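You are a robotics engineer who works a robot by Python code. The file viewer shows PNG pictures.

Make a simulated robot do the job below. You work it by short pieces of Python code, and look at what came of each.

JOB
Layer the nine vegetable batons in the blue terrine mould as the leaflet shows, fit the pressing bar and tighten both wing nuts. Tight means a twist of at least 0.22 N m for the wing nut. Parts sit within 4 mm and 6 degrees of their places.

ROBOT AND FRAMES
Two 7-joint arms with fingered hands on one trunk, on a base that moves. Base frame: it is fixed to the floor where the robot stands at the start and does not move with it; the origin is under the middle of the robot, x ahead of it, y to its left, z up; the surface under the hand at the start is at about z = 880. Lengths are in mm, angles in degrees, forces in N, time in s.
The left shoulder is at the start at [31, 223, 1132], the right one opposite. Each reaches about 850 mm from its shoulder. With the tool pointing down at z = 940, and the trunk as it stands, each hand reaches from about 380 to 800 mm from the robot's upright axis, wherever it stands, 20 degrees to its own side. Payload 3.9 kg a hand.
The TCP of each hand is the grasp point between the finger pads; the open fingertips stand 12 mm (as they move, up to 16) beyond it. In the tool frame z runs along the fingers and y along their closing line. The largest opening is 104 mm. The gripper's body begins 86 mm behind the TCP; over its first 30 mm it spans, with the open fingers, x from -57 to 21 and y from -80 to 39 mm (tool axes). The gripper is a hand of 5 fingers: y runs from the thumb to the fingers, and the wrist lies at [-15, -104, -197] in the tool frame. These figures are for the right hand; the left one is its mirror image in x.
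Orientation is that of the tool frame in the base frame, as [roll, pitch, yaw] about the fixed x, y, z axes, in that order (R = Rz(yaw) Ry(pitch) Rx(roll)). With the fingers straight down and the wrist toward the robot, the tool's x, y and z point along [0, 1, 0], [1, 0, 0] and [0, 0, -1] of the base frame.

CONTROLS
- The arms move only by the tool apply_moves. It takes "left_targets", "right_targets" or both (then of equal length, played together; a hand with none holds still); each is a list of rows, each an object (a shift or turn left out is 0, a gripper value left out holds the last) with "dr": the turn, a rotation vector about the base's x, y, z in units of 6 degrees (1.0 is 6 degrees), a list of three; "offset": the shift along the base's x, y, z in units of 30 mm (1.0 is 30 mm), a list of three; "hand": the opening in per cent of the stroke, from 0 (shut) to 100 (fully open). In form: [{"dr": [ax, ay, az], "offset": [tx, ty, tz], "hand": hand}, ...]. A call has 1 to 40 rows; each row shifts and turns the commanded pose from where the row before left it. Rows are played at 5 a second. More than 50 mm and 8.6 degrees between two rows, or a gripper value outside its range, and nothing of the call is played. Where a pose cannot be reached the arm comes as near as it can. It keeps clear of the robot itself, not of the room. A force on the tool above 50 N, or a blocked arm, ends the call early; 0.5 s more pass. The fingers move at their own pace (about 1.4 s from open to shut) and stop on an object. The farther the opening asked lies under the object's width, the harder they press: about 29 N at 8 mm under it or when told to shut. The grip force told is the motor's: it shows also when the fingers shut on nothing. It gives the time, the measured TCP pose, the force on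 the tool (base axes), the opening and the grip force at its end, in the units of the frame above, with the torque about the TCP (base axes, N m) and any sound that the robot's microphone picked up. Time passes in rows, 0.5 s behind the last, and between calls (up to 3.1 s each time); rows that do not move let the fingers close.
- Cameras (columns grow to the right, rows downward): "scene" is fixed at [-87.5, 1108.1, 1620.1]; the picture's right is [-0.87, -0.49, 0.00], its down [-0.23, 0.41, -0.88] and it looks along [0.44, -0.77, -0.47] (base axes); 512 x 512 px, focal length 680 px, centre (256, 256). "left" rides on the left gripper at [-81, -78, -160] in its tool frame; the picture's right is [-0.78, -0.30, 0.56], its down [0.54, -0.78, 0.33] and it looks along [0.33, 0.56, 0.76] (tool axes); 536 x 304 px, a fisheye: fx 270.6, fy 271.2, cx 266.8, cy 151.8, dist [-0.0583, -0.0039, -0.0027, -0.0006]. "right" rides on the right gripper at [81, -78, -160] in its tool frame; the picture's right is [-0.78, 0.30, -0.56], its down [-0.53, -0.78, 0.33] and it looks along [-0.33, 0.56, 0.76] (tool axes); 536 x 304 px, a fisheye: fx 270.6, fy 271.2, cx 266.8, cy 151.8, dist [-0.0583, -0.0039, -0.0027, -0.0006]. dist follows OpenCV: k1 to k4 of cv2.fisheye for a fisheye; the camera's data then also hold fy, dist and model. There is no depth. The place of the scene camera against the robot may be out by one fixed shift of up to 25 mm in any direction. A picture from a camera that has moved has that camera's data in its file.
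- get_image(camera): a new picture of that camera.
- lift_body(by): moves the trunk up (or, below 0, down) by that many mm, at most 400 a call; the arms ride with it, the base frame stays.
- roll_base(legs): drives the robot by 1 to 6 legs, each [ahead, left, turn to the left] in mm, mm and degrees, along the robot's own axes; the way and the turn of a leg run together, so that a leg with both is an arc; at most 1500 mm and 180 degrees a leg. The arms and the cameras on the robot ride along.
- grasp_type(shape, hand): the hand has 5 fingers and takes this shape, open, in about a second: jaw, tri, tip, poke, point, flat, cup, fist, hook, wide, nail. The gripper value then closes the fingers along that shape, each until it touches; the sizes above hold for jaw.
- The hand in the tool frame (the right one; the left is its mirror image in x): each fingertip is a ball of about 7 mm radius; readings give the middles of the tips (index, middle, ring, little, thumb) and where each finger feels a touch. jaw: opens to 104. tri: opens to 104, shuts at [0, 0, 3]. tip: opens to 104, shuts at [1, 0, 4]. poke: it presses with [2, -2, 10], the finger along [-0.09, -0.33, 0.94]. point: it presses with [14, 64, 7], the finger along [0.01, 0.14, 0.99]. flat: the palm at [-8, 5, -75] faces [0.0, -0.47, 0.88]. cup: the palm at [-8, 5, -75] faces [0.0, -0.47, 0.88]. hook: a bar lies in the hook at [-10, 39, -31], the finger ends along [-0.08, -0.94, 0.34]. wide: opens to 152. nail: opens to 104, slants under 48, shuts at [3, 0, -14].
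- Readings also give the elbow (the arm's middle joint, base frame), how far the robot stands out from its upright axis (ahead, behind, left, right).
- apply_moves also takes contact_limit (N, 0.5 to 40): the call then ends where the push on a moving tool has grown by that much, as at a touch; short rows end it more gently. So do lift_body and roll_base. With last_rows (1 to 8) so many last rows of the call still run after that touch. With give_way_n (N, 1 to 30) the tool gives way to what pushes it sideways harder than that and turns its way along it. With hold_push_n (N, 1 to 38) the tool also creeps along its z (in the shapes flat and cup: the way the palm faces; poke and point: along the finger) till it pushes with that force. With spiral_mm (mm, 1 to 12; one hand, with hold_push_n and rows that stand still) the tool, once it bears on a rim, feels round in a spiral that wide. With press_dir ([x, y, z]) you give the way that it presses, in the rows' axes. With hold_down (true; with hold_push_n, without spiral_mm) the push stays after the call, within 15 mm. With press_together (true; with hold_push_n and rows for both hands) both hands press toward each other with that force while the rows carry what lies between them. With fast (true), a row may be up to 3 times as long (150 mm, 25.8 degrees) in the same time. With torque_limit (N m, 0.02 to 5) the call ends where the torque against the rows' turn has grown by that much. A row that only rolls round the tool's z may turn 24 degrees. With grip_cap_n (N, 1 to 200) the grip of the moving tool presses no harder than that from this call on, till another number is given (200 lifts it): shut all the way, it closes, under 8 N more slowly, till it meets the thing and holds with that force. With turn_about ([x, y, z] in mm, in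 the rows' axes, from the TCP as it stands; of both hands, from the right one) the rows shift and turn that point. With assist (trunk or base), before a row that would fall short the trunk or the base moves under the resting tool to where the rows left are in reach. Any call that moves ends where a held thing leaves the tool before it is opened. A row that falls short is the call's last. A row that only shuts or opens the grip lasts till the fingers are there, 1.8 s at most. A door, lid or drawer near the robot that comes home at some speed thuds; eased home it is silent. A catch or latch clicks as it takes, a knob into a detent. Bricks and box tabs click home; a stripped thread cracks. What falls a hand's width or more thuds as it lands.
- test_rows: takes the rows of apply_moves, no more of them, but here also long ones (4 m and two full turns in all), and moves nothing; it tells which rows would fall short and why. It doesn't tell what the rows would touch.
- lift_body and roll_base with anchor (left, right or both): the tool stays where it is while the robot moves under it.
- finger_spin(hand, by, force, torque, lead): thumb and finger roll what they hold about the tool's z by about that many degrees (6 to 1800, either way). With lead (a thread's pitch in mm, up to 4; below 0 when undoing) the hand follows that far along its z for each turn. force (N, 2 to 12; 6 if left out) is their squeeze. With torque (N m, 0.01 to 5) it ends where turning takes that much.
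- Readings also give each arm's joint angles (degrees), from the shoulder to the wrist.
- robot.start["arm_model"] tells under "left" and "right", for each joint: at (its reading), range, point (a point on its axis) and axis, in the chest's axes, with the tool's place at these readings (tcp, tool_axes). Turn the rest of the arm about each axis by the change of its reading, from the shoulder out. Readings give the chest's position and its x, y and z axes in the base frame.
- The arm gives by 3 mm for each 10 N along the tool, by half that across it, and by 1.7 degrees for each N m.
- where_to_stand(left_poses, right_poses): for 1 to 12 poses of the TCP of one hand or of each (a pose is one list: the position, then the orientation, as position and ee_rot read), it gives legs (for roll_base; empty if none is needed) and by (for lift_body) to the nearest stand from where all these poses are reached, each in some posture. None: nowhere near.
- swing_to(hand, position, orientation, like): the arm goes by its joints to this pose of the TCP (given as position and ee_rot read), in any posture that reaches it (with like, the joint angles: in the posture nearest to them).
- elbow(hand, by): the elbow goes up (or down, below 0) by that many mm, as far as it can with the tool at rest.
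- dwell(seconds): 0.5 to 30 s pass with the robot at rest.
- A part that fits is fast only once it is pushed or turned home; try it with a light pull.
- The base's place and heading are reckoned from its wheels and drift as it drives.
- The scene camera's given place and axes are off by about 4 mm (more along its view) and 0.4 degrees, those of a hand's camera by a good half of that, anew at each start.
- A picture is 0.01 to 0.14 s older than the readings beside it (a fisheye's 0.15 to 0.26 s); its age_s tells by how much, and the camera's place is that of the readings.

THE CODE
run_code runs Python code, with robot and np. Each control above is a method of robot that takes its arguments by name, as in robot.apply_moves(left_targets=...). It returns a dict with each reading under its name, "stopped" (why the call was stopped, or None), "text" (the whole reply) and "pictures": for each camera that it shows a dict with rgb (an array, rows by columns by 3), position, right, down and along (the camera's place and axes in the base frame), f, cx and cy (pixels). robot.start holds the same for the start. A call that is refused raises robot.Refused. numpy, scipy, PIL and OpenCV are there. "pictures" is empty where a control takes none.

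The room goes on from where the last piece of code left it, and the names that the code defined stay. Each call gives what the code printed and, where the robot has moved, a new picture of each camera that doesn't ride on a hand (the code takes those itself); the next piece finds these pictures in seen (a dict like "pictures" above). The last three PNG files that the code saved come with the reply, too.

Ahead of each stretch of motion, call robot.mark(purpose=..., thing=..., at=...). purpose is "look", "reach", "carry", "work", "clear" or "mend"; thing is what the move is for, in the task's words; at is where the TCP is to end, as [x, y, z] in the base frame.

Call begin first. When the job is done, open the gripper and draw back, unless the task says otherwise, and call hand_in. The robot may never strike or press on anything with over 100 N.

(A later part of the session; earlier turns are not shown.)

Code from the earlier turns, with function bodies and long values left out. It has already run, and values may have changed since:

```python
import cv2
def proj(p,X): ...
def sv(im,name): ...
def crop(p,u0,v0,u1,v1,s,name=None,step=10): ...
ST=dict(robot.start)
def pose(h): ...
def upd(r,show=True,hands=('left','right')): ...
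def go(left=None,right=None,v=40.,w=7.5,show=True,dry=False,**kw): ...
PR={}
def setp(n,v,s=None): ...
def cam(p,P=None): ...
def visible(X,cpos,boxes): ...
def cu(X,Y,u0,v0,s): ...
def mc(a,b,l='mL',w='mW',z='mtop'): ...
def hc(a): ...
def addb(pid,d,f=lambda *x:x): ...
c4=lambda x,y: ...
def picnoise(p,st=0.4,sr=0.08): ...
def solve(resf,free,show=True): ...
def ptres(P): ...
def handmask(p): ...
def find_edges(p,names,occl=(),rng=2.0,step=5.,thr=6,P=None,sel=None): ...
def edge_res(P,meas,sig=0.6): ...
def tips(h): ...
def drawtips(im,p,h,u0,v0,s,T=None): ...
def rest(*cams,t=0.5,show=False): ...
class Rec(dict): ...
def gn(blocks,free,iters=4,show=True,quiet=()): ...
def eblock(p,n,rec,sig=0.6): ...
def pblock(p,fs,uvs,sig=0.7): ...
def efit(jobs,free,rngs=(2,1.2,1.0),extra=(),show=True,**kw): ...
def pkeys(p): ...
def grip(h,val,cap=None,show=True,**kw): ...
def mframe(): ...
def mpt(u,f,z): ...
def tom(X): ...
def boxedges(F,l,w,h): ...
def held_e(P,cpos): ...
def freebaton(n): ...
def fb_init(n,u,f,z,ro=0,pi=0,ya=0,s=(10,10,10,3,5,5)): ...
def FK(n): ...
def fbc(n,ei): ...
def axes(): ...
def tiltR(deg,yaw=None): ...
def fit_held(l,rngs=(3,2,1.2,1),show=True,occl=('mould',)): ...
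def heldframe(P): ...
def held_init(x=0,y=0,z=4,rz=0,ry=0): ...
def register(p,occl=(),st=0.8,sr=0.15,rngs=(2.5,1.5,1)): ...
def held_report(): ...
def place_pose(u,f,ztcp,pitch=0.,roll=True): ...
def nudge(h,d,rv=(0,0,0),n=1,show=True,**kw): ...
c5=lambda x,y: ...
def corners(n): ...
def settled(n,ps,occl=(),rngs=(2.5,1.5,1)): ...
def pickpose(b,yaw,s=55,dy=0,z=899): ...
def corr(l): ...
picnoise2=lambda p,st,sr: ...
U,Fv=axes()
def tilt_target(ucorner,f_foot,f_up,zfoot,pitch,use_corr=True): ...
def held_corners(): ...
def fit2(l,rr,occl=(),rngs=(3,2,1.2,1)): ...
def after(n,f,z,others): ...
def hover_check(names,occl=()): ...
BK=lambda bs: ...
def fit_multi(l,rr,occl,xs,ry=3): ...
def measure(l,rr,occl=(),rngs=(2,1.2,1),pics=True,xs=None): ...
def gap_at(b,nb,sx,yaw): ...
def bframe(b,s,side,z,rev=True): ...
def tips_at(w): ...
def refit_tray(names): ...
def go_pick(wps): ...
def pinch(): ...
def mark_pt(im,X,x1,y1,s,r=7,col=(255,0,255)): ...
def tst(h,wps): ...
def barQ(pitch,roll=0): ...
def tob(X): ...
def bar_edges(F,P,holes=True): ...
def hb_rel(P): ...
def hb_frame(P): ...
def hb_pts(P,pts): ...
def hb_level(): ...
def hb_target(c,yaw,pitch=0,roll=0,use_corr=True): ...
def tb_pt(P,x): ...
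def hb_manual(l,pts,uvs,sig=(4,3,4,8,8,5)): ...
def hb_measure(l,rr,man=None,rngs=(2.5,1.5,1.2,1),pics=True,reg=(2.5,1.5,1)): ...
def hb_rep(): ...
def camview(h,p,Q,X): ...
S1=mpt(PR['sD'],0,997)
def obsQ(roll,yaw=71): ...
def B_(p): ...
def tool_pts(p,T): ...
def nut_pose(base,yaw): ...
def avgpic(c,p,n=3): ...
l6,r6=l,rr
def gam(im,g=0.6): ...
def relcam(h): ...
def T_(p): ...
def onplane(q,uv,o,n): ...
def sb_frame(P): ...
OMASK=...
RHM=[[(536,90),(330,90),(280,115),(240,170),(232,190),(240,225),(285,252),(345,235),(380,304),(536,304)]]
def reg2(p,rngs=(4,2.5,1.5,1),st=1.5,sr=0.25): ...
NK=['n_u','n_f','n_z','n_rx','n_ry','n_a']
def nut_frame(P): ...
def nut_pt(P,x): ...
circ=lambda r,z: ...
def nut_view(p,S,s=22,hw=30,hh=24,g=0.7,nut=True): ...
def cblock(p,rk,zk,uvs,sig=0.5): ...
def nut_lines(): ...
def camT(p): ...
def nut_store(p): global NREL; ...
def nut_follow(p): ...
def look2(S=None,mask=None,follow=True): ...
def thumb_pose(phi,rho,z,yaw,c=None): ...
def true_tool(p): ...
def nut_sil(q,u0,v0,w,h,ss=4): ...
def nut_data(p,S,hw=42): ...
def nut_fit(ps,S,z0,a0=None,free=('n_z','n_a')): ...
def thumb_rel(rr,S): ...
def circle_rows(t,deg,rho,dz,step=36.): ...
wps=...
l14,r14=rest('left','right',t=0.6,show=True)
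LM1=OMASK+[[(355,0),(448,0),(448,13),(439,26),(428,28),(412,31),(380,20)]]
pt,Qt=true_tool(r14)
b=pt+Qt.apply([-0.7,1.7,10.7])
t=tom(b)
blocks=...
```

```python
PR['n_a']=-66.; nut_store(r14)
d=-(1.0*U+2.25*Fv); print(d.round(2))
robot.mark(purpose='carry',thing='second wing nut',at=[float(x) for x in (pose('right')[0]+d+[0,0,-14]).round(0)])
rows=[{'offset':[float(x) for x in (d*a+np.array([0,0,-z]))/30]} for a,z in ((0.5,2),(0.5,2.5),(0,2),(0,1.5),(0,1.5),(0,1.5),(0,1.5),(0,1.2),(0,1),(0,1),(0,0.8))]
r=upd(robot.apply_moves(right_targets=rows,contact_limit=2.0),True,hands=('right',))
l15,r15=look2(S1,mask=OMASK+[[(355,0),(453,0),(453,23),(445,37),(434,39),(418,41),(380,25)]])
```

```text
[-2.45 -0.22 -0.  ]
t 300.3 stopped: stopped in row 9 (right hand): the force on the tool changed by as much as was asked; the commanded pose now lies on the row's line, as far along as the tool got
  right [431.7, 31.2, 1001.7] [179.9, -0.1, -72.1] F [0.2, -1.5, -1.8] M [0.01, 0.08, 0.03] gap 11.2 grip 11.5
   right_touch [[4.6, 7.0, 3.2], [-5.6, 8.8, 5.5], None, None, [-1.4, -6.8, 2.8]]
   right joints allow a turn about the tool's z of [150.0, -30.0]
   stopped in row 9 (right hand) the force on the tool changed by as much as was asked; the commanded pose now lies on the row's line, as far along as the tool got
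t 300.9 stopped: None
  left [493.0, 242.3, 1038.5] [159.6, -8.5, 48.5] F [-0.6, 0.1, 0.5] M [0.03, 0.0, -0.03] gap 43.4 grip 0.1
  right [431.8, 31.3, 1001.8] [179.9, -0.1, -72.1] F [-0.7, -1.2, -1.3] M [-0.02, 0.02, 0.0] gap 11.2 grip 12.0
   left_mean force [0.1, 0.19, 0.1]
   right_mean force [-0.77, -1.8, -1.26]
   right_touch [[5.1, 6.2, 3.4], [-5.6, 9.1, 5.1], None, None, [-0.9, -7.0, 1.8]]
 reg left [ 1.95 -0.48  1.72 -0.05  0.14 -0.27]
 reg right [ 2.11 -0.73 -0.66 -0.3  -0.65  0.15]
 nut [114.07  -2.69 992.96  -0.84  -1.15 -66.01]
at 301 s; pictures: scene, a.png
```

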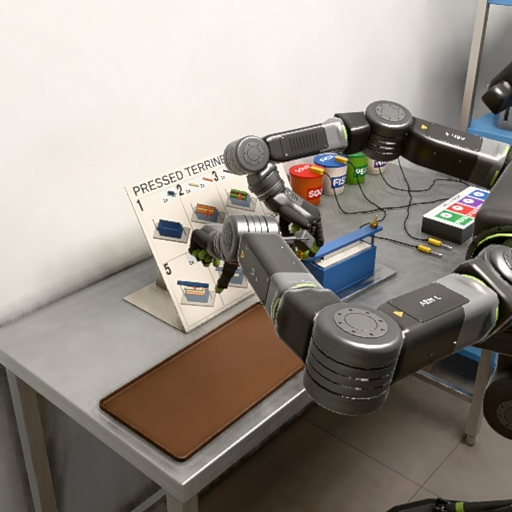

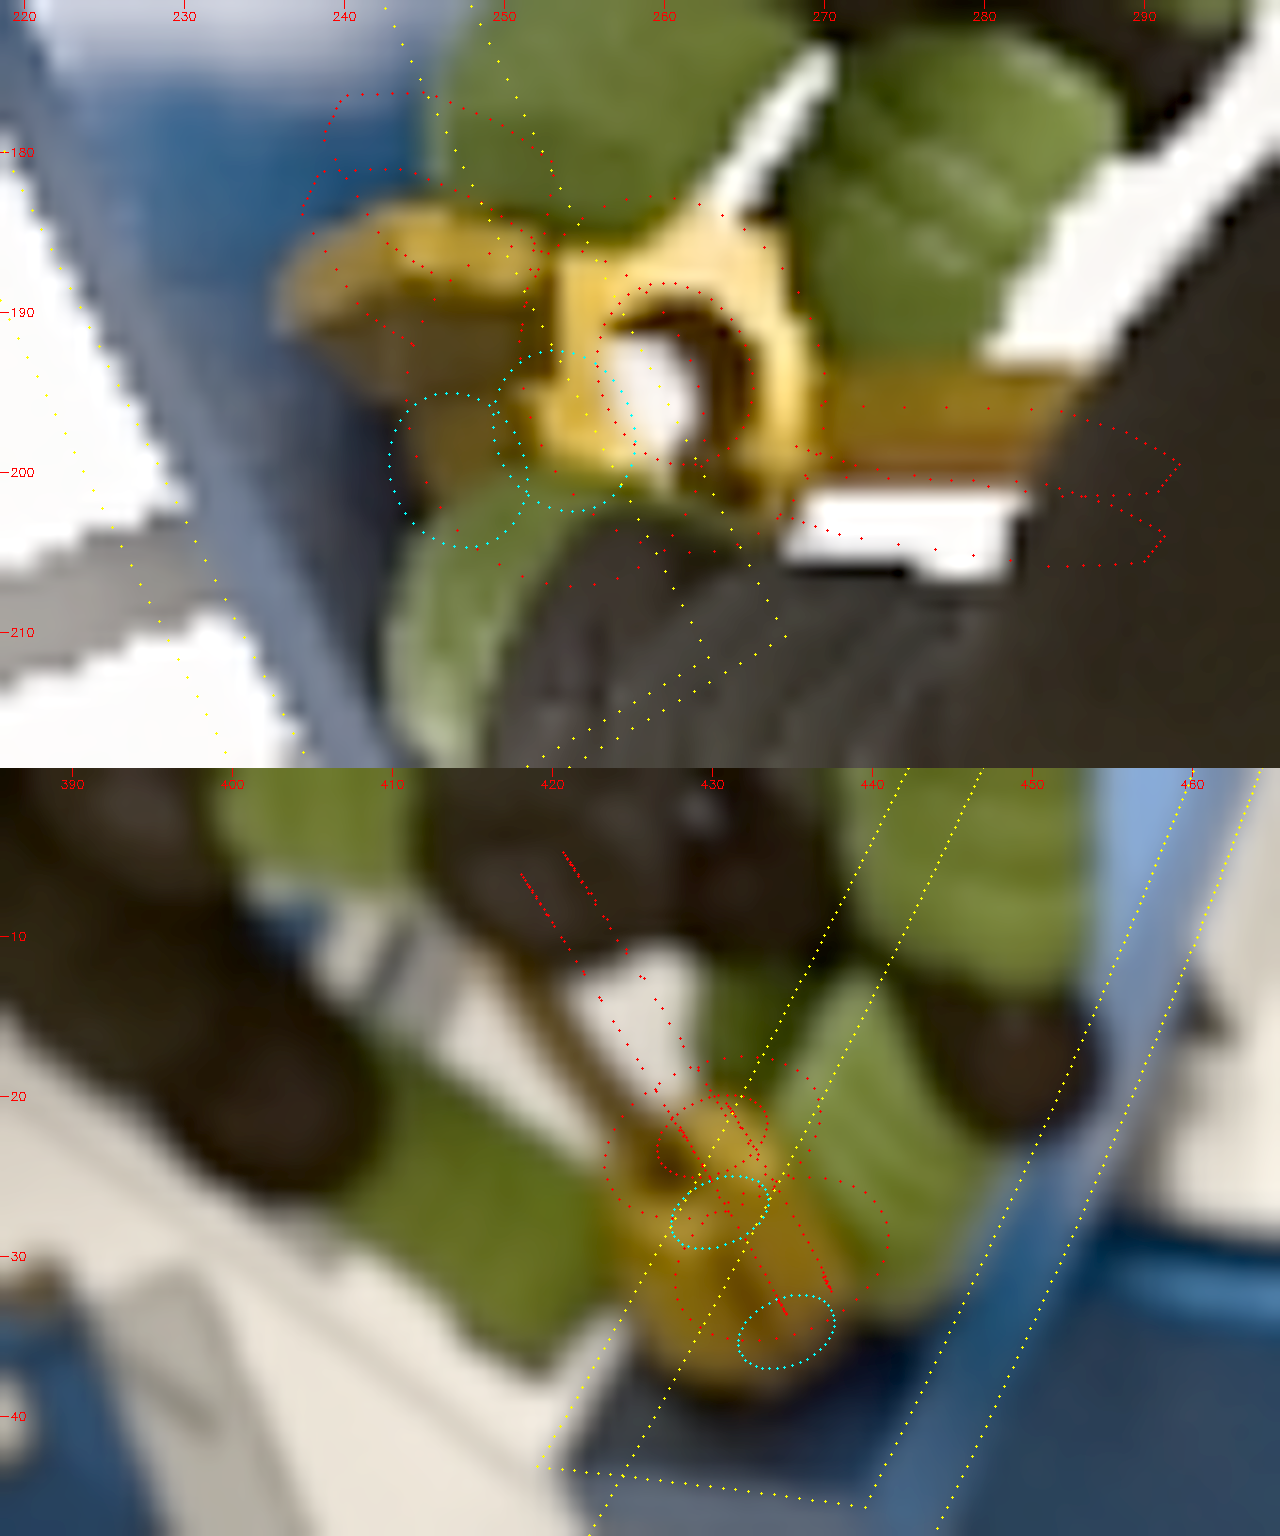

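```python
reg2(r15,rngs=(3,2,1.5,1),st=1.0,sr=0.1)
for k,v,s in zip(NK,(114.6,0,991.,0,0,-55),(1,1,3,2,2,15)): setp(k,float(v),s)
blocks=[cblock(r15,'ri',1,[(256.3,194),(257.5,190.7),(261,189.2),(264.5,191.5),(266,195.5),(265,199.5),(257.5,198.5)]),
        cblock(r15,'Rh',1,[(263.5,183.9),(267,187),(269.7,193),(270,198),(267,203)]),
        cblock(l15,'Rh',0,[(426.5,36.5),(429,38.3),(432,38.7),(435.5,37.5),(438.3,34.7)])]
gn(blocks,NK,iters=6)
sv(np.vstack([nut_view(r15,S1,s=14,hw=40),nut_view(l15,S1,s=14,hw=40,hh=28)]),'a.png')
nut_fit([l15],S1,991.,a0=-55)
```

```text
reg right [-0.01  0.16  0.32 -0.09 -0.13  0.04]
n 17 med 0.397 n_u=115.05±0.31 n_f=-3.04±0.35 n_z=991.50±0.33 n_rx=-1.69±1.60 n_ry=-0.37±1.75 n_a=-50.06±14.59
 nut {'n_z': 989.81, 'n_a': -53.92} each []
at 301 s; pictures: a.png
```

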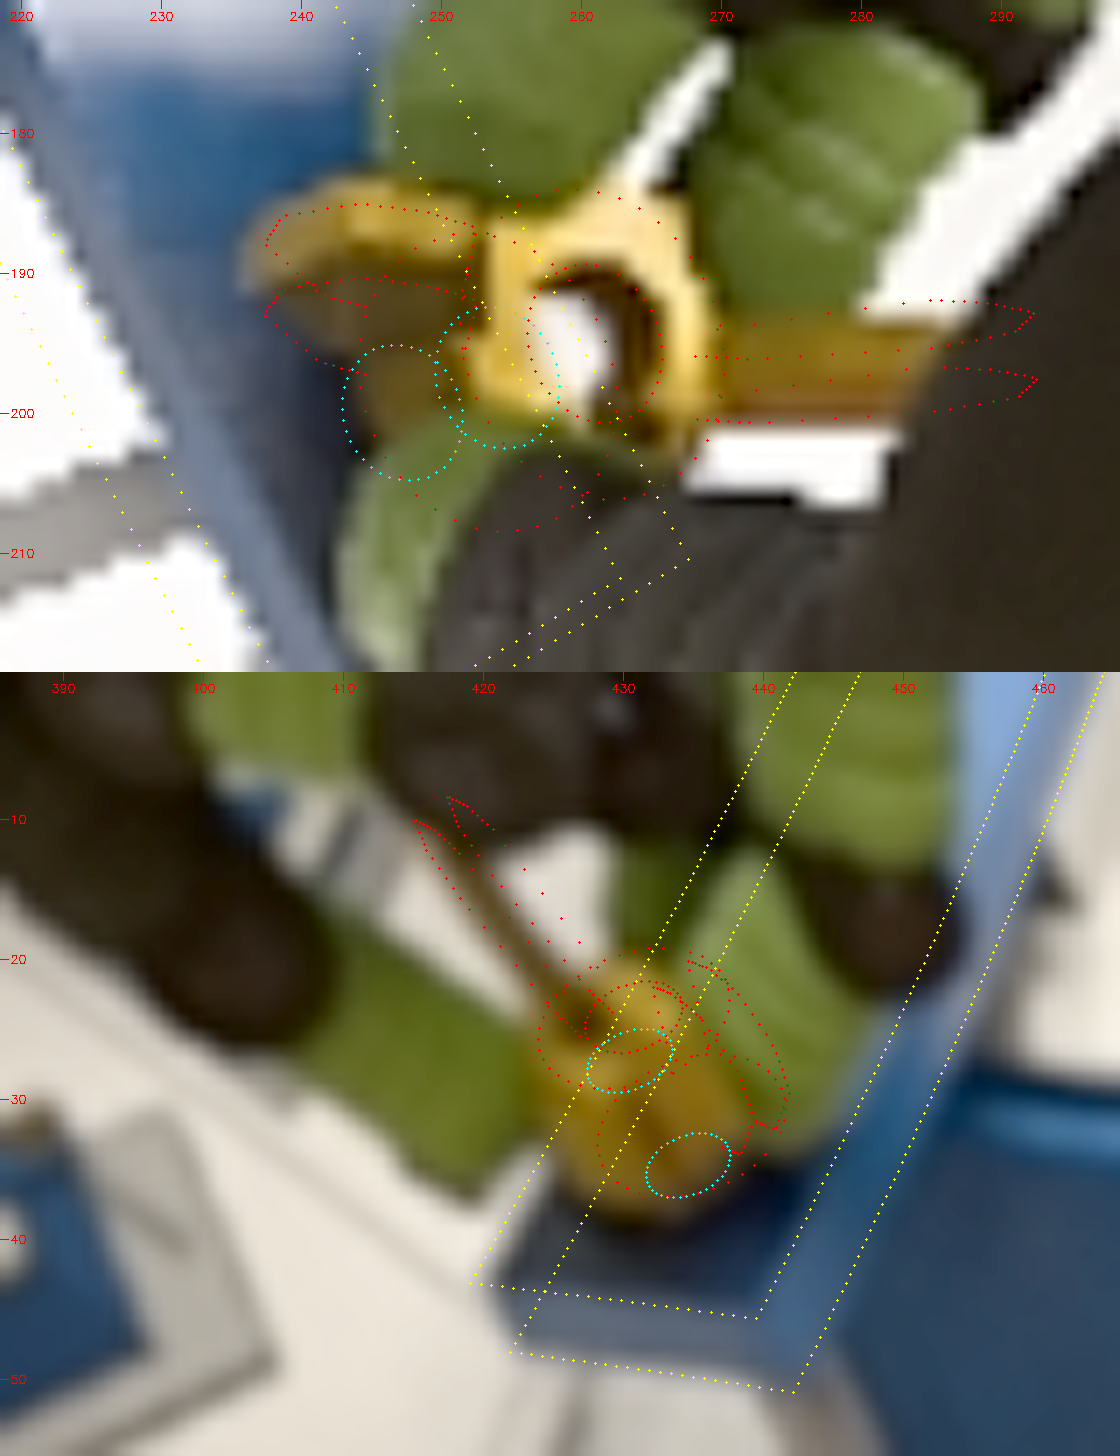

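```python
robot.mark(purpose='work',thing='second wing nut',at=[431,31,1001])
Q=pose('right')[1]
rows=[{'dr':[0,0,-a/6]} for a in [8]+[14]*12+[6]]
r=upd(robot.apply_moves(right_targets=rows,turn_about=[float(x) for x in Q.apply([-0.9,1.0,5])],hold_push_n=2,give_way_n=2.5,torque_limit=0.15),True,hands=('right',))
print(r['text'][-900:])
l16,r16=rest('left','right',t=0.6,show=True); avgpic('left',l16); avgpic('right',r16)
sv(np.vstack([gam(crop(l16,385,0,475,60,12,step=10),0.7),gam(crop(r16,215,165,305,235,12,step=10),0.8)]),'a.png')
```

```text
t 304.2 stopped: None
  right [428.1, 31.6, 1001.3] [179.8, -0.3, 105.7] F [0.0, 1.2, 1.6] M [-0.01, -0.02, 0.03] gap 10.8 grip 11.9
   right_touch [[5.7, 6.9, 3.2], [-6.2, 8.7, 4.8], None, None, [-0.8, -7.2, 2.1]]
   right joints allow a turn about the tool's z of [30.0, -220.0]
es: [123.4, 74.4, -114.0, 118.6, 88.4, -33.2, 2.0]
left_elbow: [127.3, 535.6, 1185.4]
right_position: [428.1, 31.6, 1001.3]
right_ee_rot: [179.8, -0.3, 105.7]
right_force: [0.0, 1.2, 1.6]
right_moment: [-0.01, -0.02, 0.03]
right_finger_gap: 10.8
right_gripper_force: 11.9
right_shape: tri
right_fingertips: [[7.7, 9.8, 3.0], [-8.6, 12.3, 3.3], [-25.0, -4.6, -65.6], [-37.3, -4.8, -71.0], [-0.8, -11.5, 2.1]]
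right_touch: [[5.7, 6.9, 3.2], [-6.2, 8.7, 4.8], -, -, [-0.8, -7.2, 2.1]]
right_joint angles: [156.6, -7.3, -142.8, 115.4, 92.7, -20.8, 97.5]
right_elbow: [192.1, -171.7, 1415.8]
right joints allow a turn about the tool's z of: [30.0, -220.0]
trunk travel left (down, up): [-256.0, 136.0]
robot x, y, heading: [-0.7, 1.5, 0.1]
stands out: [537.0, 391.0, 608.0, 282.0]
chest position: [-10.0, 1.7, 1140.1]
chest axes: [[0.9977, -0.0002, -0.0674], [0.0, 1.0, -0.0023], [0.0674, 0.0023, 0.9977]]
t 304.8 stopped: None
  left [492.3, 242.5, 1038.0] [159.6, -8.6, 48.7] F [0.4, -0.4, -0.6] M [-0.03, 0.02, -0.02] gap 43.4 grip 0.1
  right [428.1, 31.5, 1001.2] [179.8, -0.3, 105.8] F [0.8, 1.9, 1.3] M [-0.01, -0.01, 0.04] gap 10.8 grip 11.9
   left_mean force [-0.41, 0.34, -0.03]
   right_mean force [0.09, 1.53, 1.46]
   right_touch [[5.1, 7.5, 2.4], [-7.2, 8.6, 5.1], None, None, [-0.7, -7.8, 1.7]]
at 305 s; pictures: scene, a.png
```

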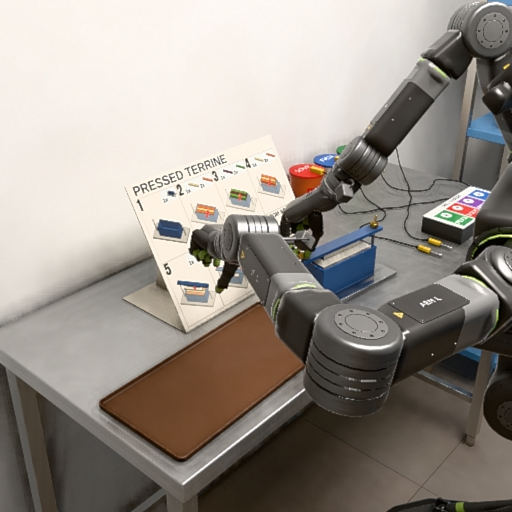

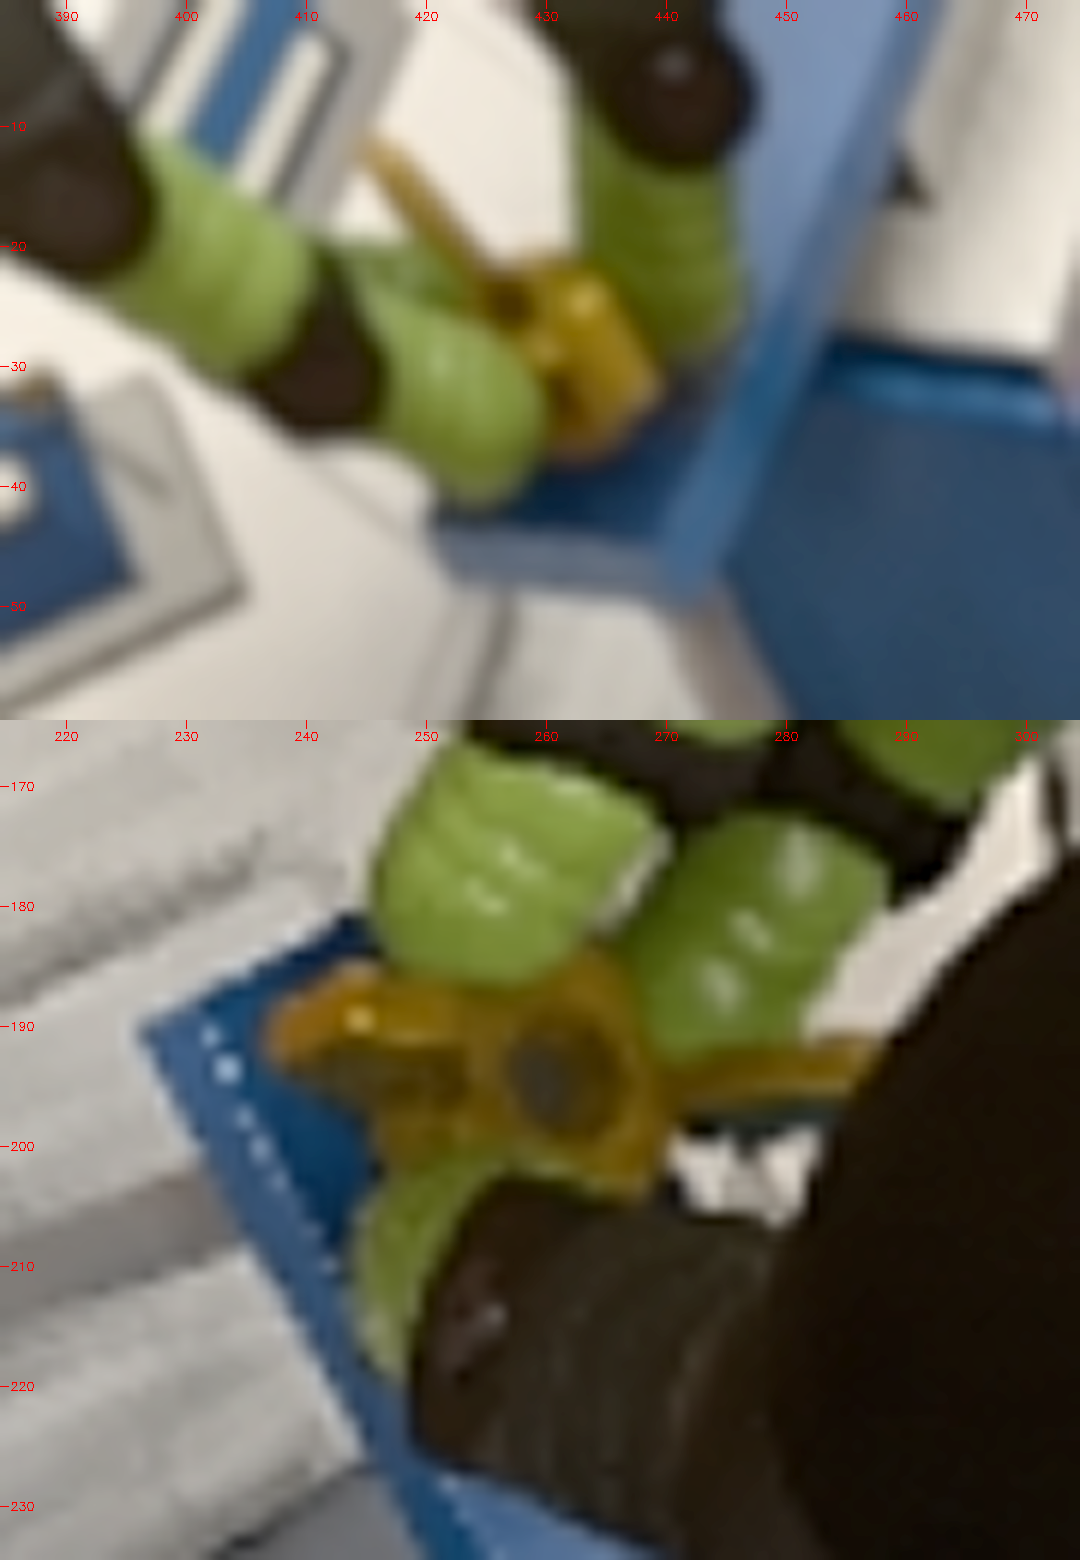

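```python
l16['maskpoly']=OMASK+[[(355,0),(450,0),(450,20),(443,37),(434,40),(422,44),(380,28)]]; r16['maskpoly']=RHM
reg2(l16); reg2(r16,rngs=(6,4,2.5,1.5,1))
pt,Qt=true_tool(r16); print('true tool',pt.round(1),Qt.as_euler('xyz',degrees=True).round(1),'stud in tool',Qt.inv().apply(S1-pt).round(1))
nut_fit([l16,r16],S1,990.5,a0=128)
sv(np.vstack([nut_view(r16,S1,s=14,hw=40),nut_view(l16,S1,s=14,hw=40,hh=28)]),'a.png')
sv(cv2.resize(r16['rgb'],None,fx=2,fy=2,interpolation=cv2.INTER_CUBIC),'b.png')
```

```text
reg left [ 0.38 -0.11  2.42 -0.05  0.1  -0.3 ]
 reg right [-1.62 -0.52  0.58  0.09  0.32  0.18]
true tool [ 429.8   31.3 1001.9] [179.7  -0.1 105.4] stud in tool [-0.8  1.2  4.9]
 nut {'n_z': 990.46, 'n_a': 129.65} each [array([988.57, 130.41]), array([991.87, 128.67])]
at 305 s; pictures: a.png, b.png
```

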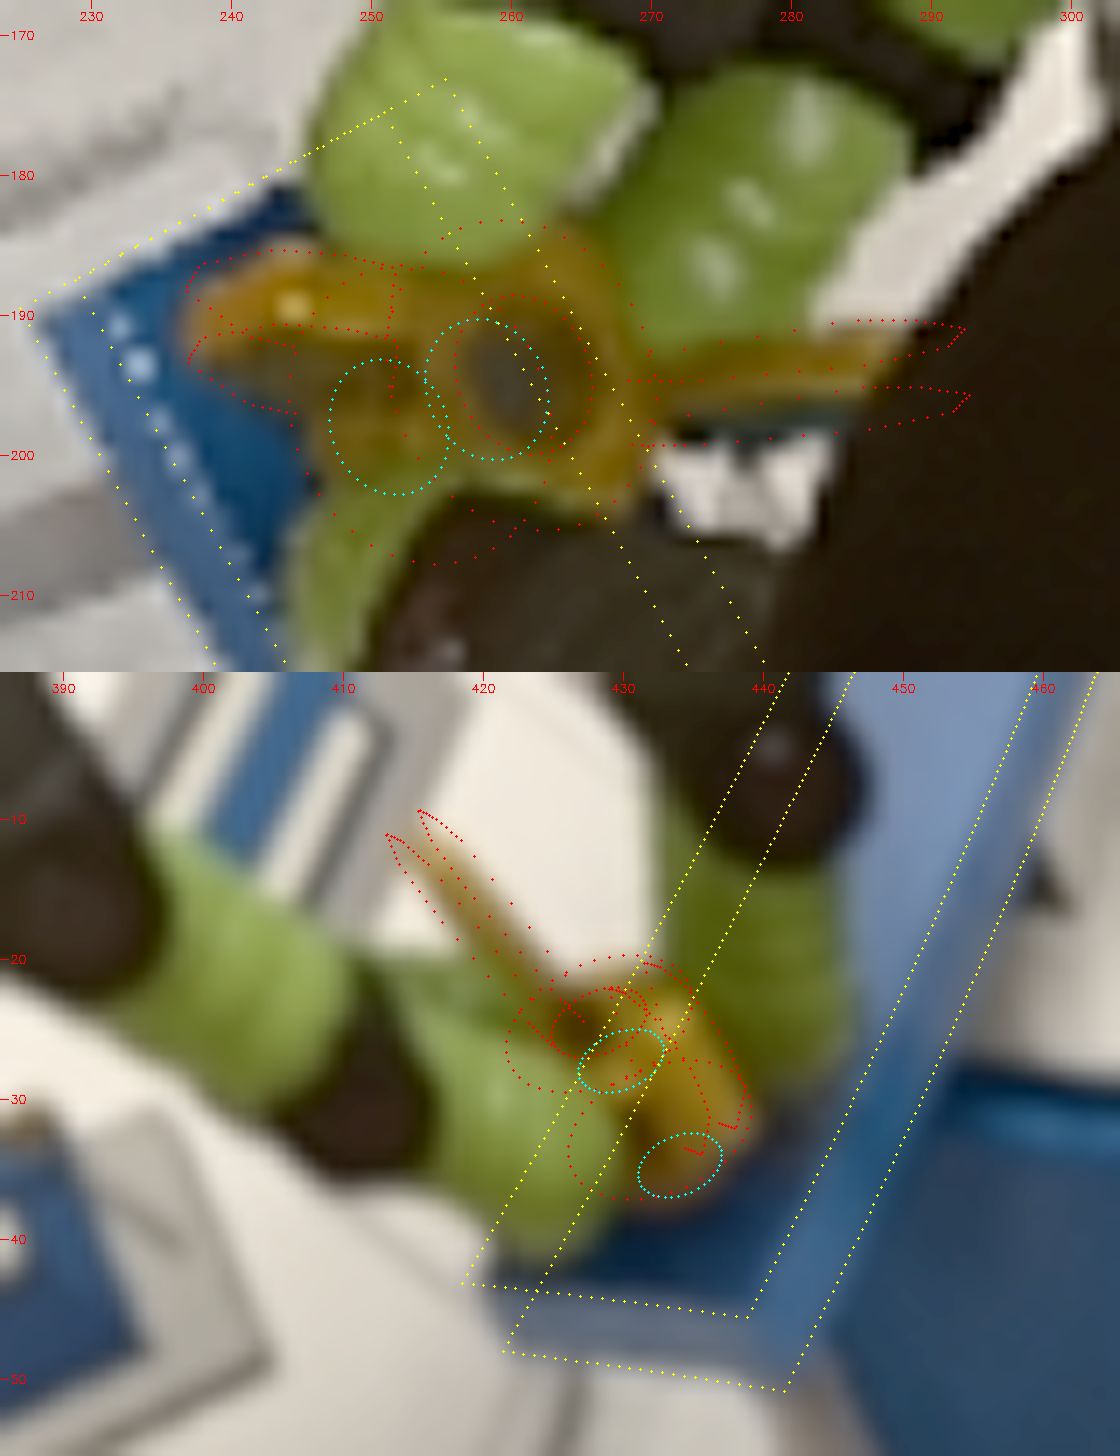

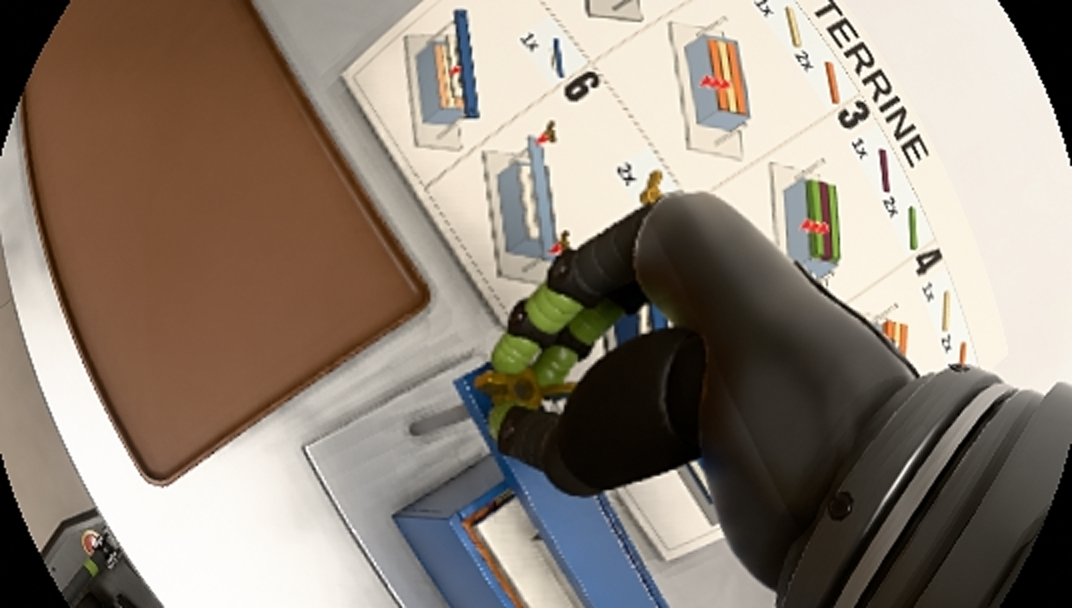

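```python
off=pt-r16['tcp'][0]; axis=S1-off; print(off.round(1))
tp=thumb_pose(177,19.5,990.5+13.5-off[2],140)
robot.mark(purpose='work',thing='second wing nut',at=[float(x) for x in tp[0].round(0)])
grip('right',46)
r=go(right=[thumb_pose(186,26,1002,120),tp],v=30,w=7.5)
l17,r17=rest('left','right',t=0.6,show=True); avgpic('left',l17); avgpic('right',r17)
l17['maskpoly']=OMASK+[[(355,0),(460,0),(460,25),(443,37),(434,40),(400,50),(360,40)]]; r17['maskpoly']=RHM
reg2(l17); reg2(r17,rngs=(6,4,2.5,1.5,1))
t=thumb_rel(r17,S1); print(ST['right_fingertips'])
nut_fit([l17,r17],S1,990.5,a0=128)
sv(np.vstack([nut_view(r17,S1,s=14,hw=40),nut_view(l17,S1,s=14,hw=40,hh=28)]),'a.png')
```

```text
[ 1.7 -0.2  0.7]
t 307.6 stopped: None
  right [427.4, 29.8, 1001.2] [180.0, -0.3, 105.7] F [-0.9, 0.2, -0.5] M [-0.01, 0.02, 0.01] gap 48.4 grip 0.1
   left_mean force [0.0, -0.12, 0.06]
   right_mean force [0.01, 0.49, 0.42]
   right joints allow a turn about the tool's z of [30.0, -220.0]
  tips [[8.1, 30.8, 3.6], [-8.2, 31.0, 4.0], [-25.0, -7.3, -54.9], [-36.5, -8.3, -62.3], [0.5, -31.9, 2.8]]
t 309.2 stopped: None
  right [430.2, 55.7, 1006.3] [-179.9, 0.1, 140.1] F [0.1, 0.0, -0.8] M [0.03, 0.03, 0.02] gap 48.4 grip 0.1
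   right joints allow a turn about the tool's z of [80.0, -180.0]
t 309.8 stopped: None
  left [492.7, 242.5, 1038.1] [159.6, -8.6, 48.7] F [0.4, 0.2, -0.1] M [0.02, 0.01, -0.02] gap 43.4 grip 0.1
  right [430.4, 55.4, 1006.3] [179.9, 0.1, 140.0] F [0.3, 0.7, 0.8] M [-0.02, -0.01, -0.02] gap 48.4 grip 0.1
   left_mean force [-0.06, -0.1, -0.06]
   right_mean force [0.06, -0.11, -0.01]
 reg left [ 1.2  -0.75  2.48 -0.09 -0.05 -0.33]
 reg right [-1.2   1.47 -0.14  0.05  0.32  0.  ]
 thumb rho 18.7 phi 179 z 1003.0 tool minus reading [ 2.3 -0.3 -0.1]
[[8.1, 30.8, 3.6], [-8.2, 31.0, 4.0], [-25.0, -7.3, -54.9], [-36.5, -8.3, -62.3], [0.5, -31.9, 2.8]]
 nut {'n_z': 991.11, 'n_a': 130.54} each [array([989.46, 128.34]), array([992.79, 133.56])]
at 310 s; pictures: scene, a.png
```

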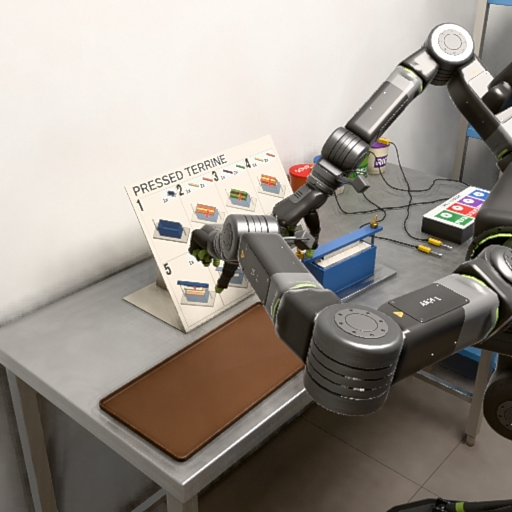

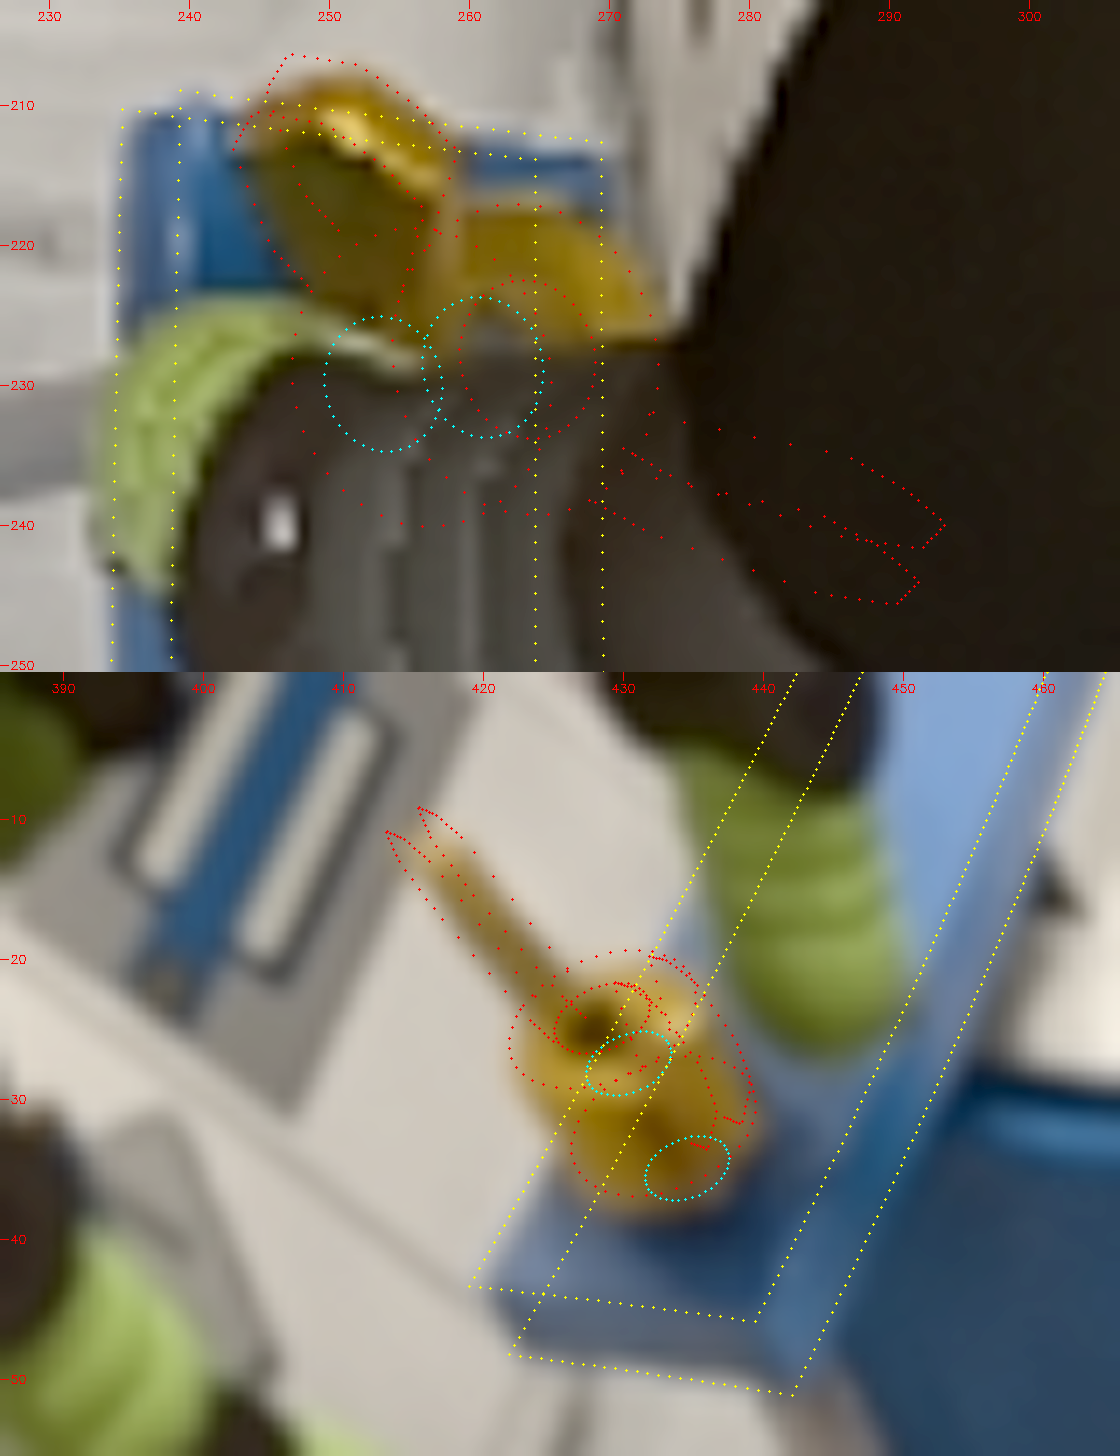

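```python
rows=circle_rows(t,925,19.8,2.3)
print(len(rows))
r=upd(robot.apply_moves(right_targets=rows),True,hands=('right',))
l18,r18=rest('left','right',t=0.6,show=True); avgpic('left',l18); avgpic('right',r18)
l18['maskpoly']=OMASK+[[(355,0),(460,0),(460,25),(443,37),(434,40),(400,50),(360,40)]]; r18['maskpoly']=RHM
reg2(l18); reg2(r18,rngs=(6,4,2.5,1.5,1))
t=thumb_rel(r18,S1)
nut_fit([l18,r18],S1,988)
sv(np.vstack([nut_view(r18,S1,s=14,hw=40),nut_view(l18,S1,s=14,hw=40,hh=28)]),'a.png')
```

```text
27
t 315.6 stopped: None
  right [467.8, 48.7, 1003.7] [-180.0, 0.1, 139.9] F [1.0, 1.4, 0.8] M [-0.04, 0.0, 0.0] gap 44.9 grip 0.1
   right_touch [None, None, None, None, [0.1, -39.1, -3.5]]
   right joints allow a turn about the tool's z of [90.0, -130.0]
t 316.2 stopped: None
  left [492.6, 242.8, 1037.2] [159.6, -8.6, 48.7] F [-0.4, -0.7, 0.7] M [-0.02, 0.0, 0.01] gap 43.4 grip 0.1
  right [468.2, 48.1, 1002.6] [-179.9, 0.2, 140.0] F [2.1, 1.5, 0.7] M [-0.01, 0.01, 0.04] gap 48.6 grip 0.0
   left_mean force [-0.09, -0.04, -0.05]
   right_mean force [1.14, 1.46, 1.04]
   right_touch [None, None, None, None, [1.8, -41.9, -4.9]]
 reg left [ 1.43  0.62  2.02 -0.11  0.04 -0.32]
 reg right [-0.8   0.19  0.7   0.01  0.13 -0.04]
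 thumb rho 19.3 phi -24 z 1000.1 tool minus reading [ 0.8 -1.   0.6]
 nut {'n_z': 988.82, 'n_a': 116.77} each [array([986.61, 118.19]), array([989.35, 116.72])]
at 316 s; pictures: scene, a.png
```

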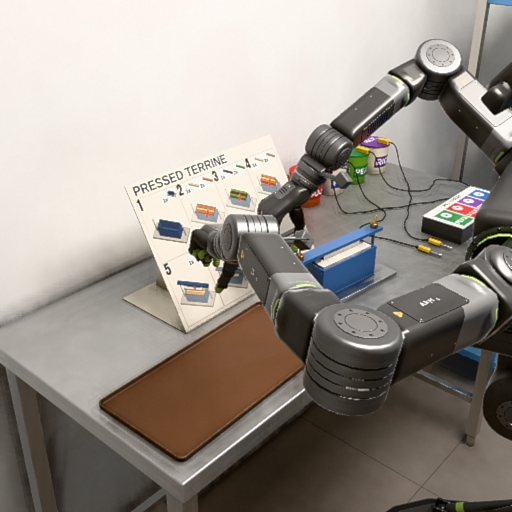

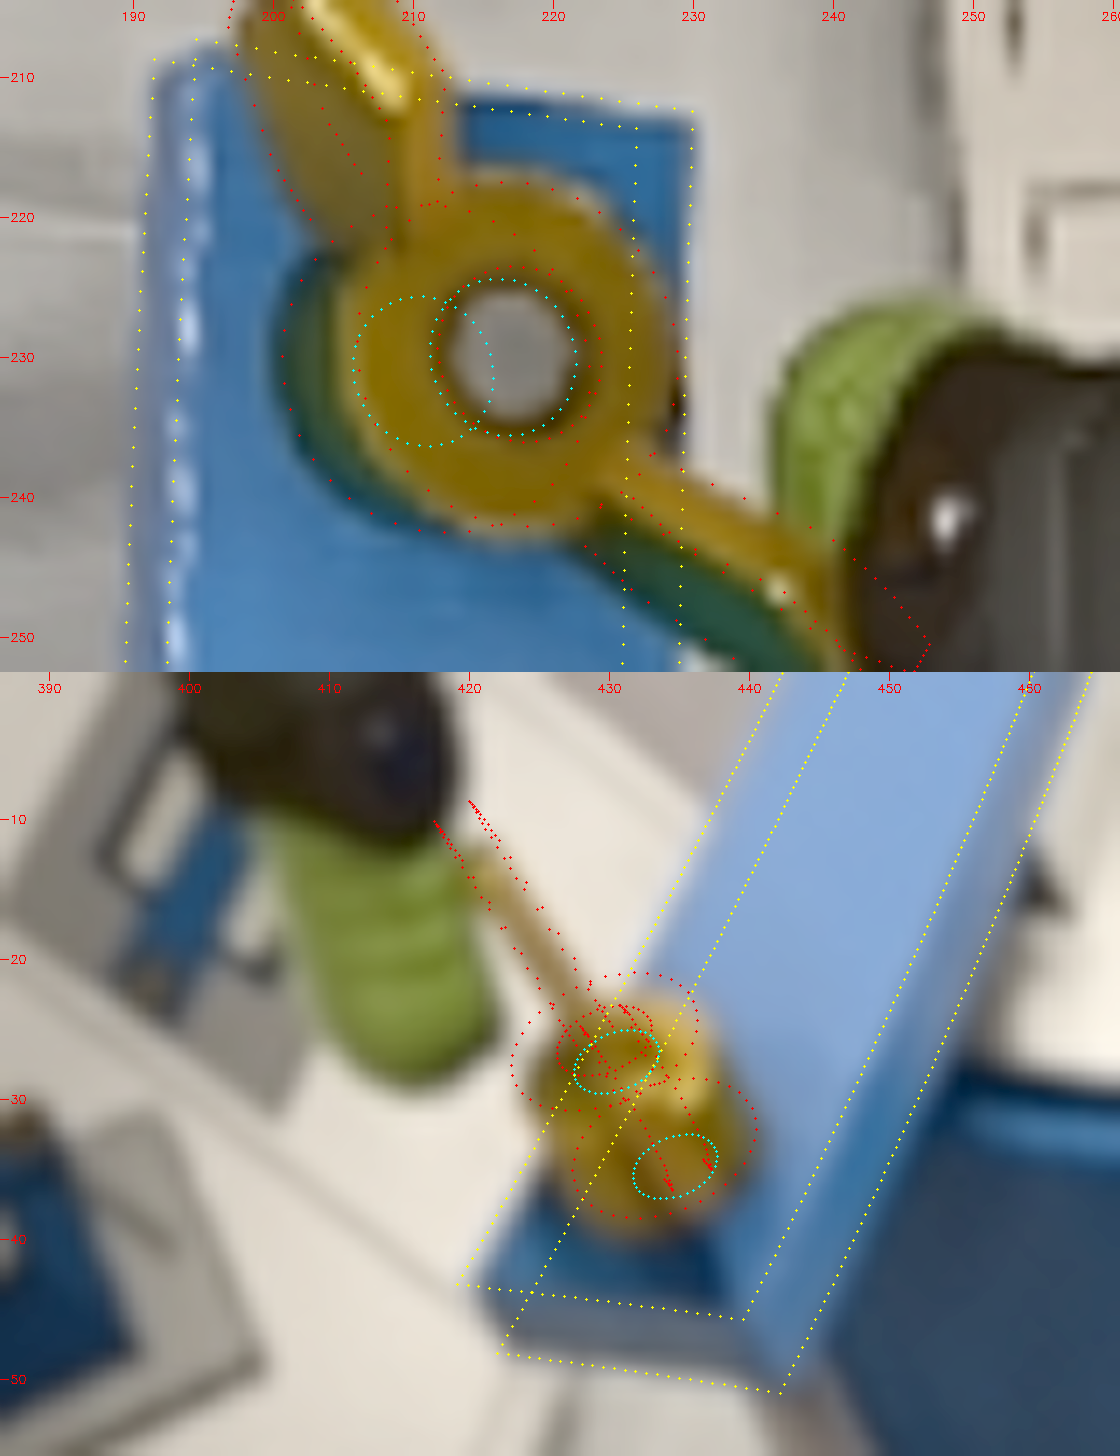

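```python
rows=circle_rows(t,470,19.6,1.0,step=18.)
print(len(rows))
r=upd(robot.apply_moves(right_targets=rows,contact_limit=5.5),True,hands=('right',))
l19,r19=rest('left','right',t=0.6,show=True); avgpic('left',l19); avgpic('right',r19)
l19['maskpoly']=OMASK+[[(355,0),(460,0),(460,25),(443,37),(434,40),(400,50),(360,40)]]; r19['maskpoly']=RHM
reg2(l19); reg2(r19,rngs=(6,4,2.5,1.5,1))
t=thumb_rel(r19,S1); print(ST['right_fingertips'])
nut_fit([l19,r19],S1,987)
sv(np.vstack([nut_view(r19,S1,s=14,hw=40),nut_view(l19,S1,s=14,hw=40,hh=28)]),'a.png')
```

```text
28
t 323.8 stopped: None
  right [435.6, 41.0, 1002.1] [179.8, 0.2, 140.0] F [0.8, 0.8, -0.3] M [-0.03, -0.01, 0.01] gap 48.6 grip 0.1
   right joints allow a turn about the tool's z of [100.0, -180.0]
t 324.4 stopped: None
  left [492.4, 242.8, 1037.3] [159.6, -8.6, 48.7] F [-0.4, -0.4, -1.3] M [-0.01, 0.0, 0.01] gap 43.4 grip 0.1
  right [435.5, 40.8, 1002.1] [179.9, 0.2, 140.0] F [-0.4, -0.6, 0.1] M [0.02, 0.0, 0.0] gap 48.6 grip 0.0
   left_mean force [-0.29, 0.1, -0.16]
   right_mean force [0.08, -0.13, -0.02]
 reg left [ 1.74  0.04  1.68 -0.21 -0.03 -0.3 ]
 reg right [-1.11  0.44 -3.65  0.    0.44  0.2 ]
 thumb rho 20.4 phi -136 z 1002.6 tool minus reading [ 1.4 -0.3  3.8]
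[[8.1, 30.8, 3.6], [-8.2, 31.0, 4.0], [-25.0, -7.3, -54.9], [-36.5, -8.3, -62.3], [-0.4, -31.7, 3.0]]
 nut {'n_z': 987.4, 'n_a': 79.34} each [array([985.14,  81.65]), array([988.76,  81.09])]
at 324 s; pictures: scene, a.png
```

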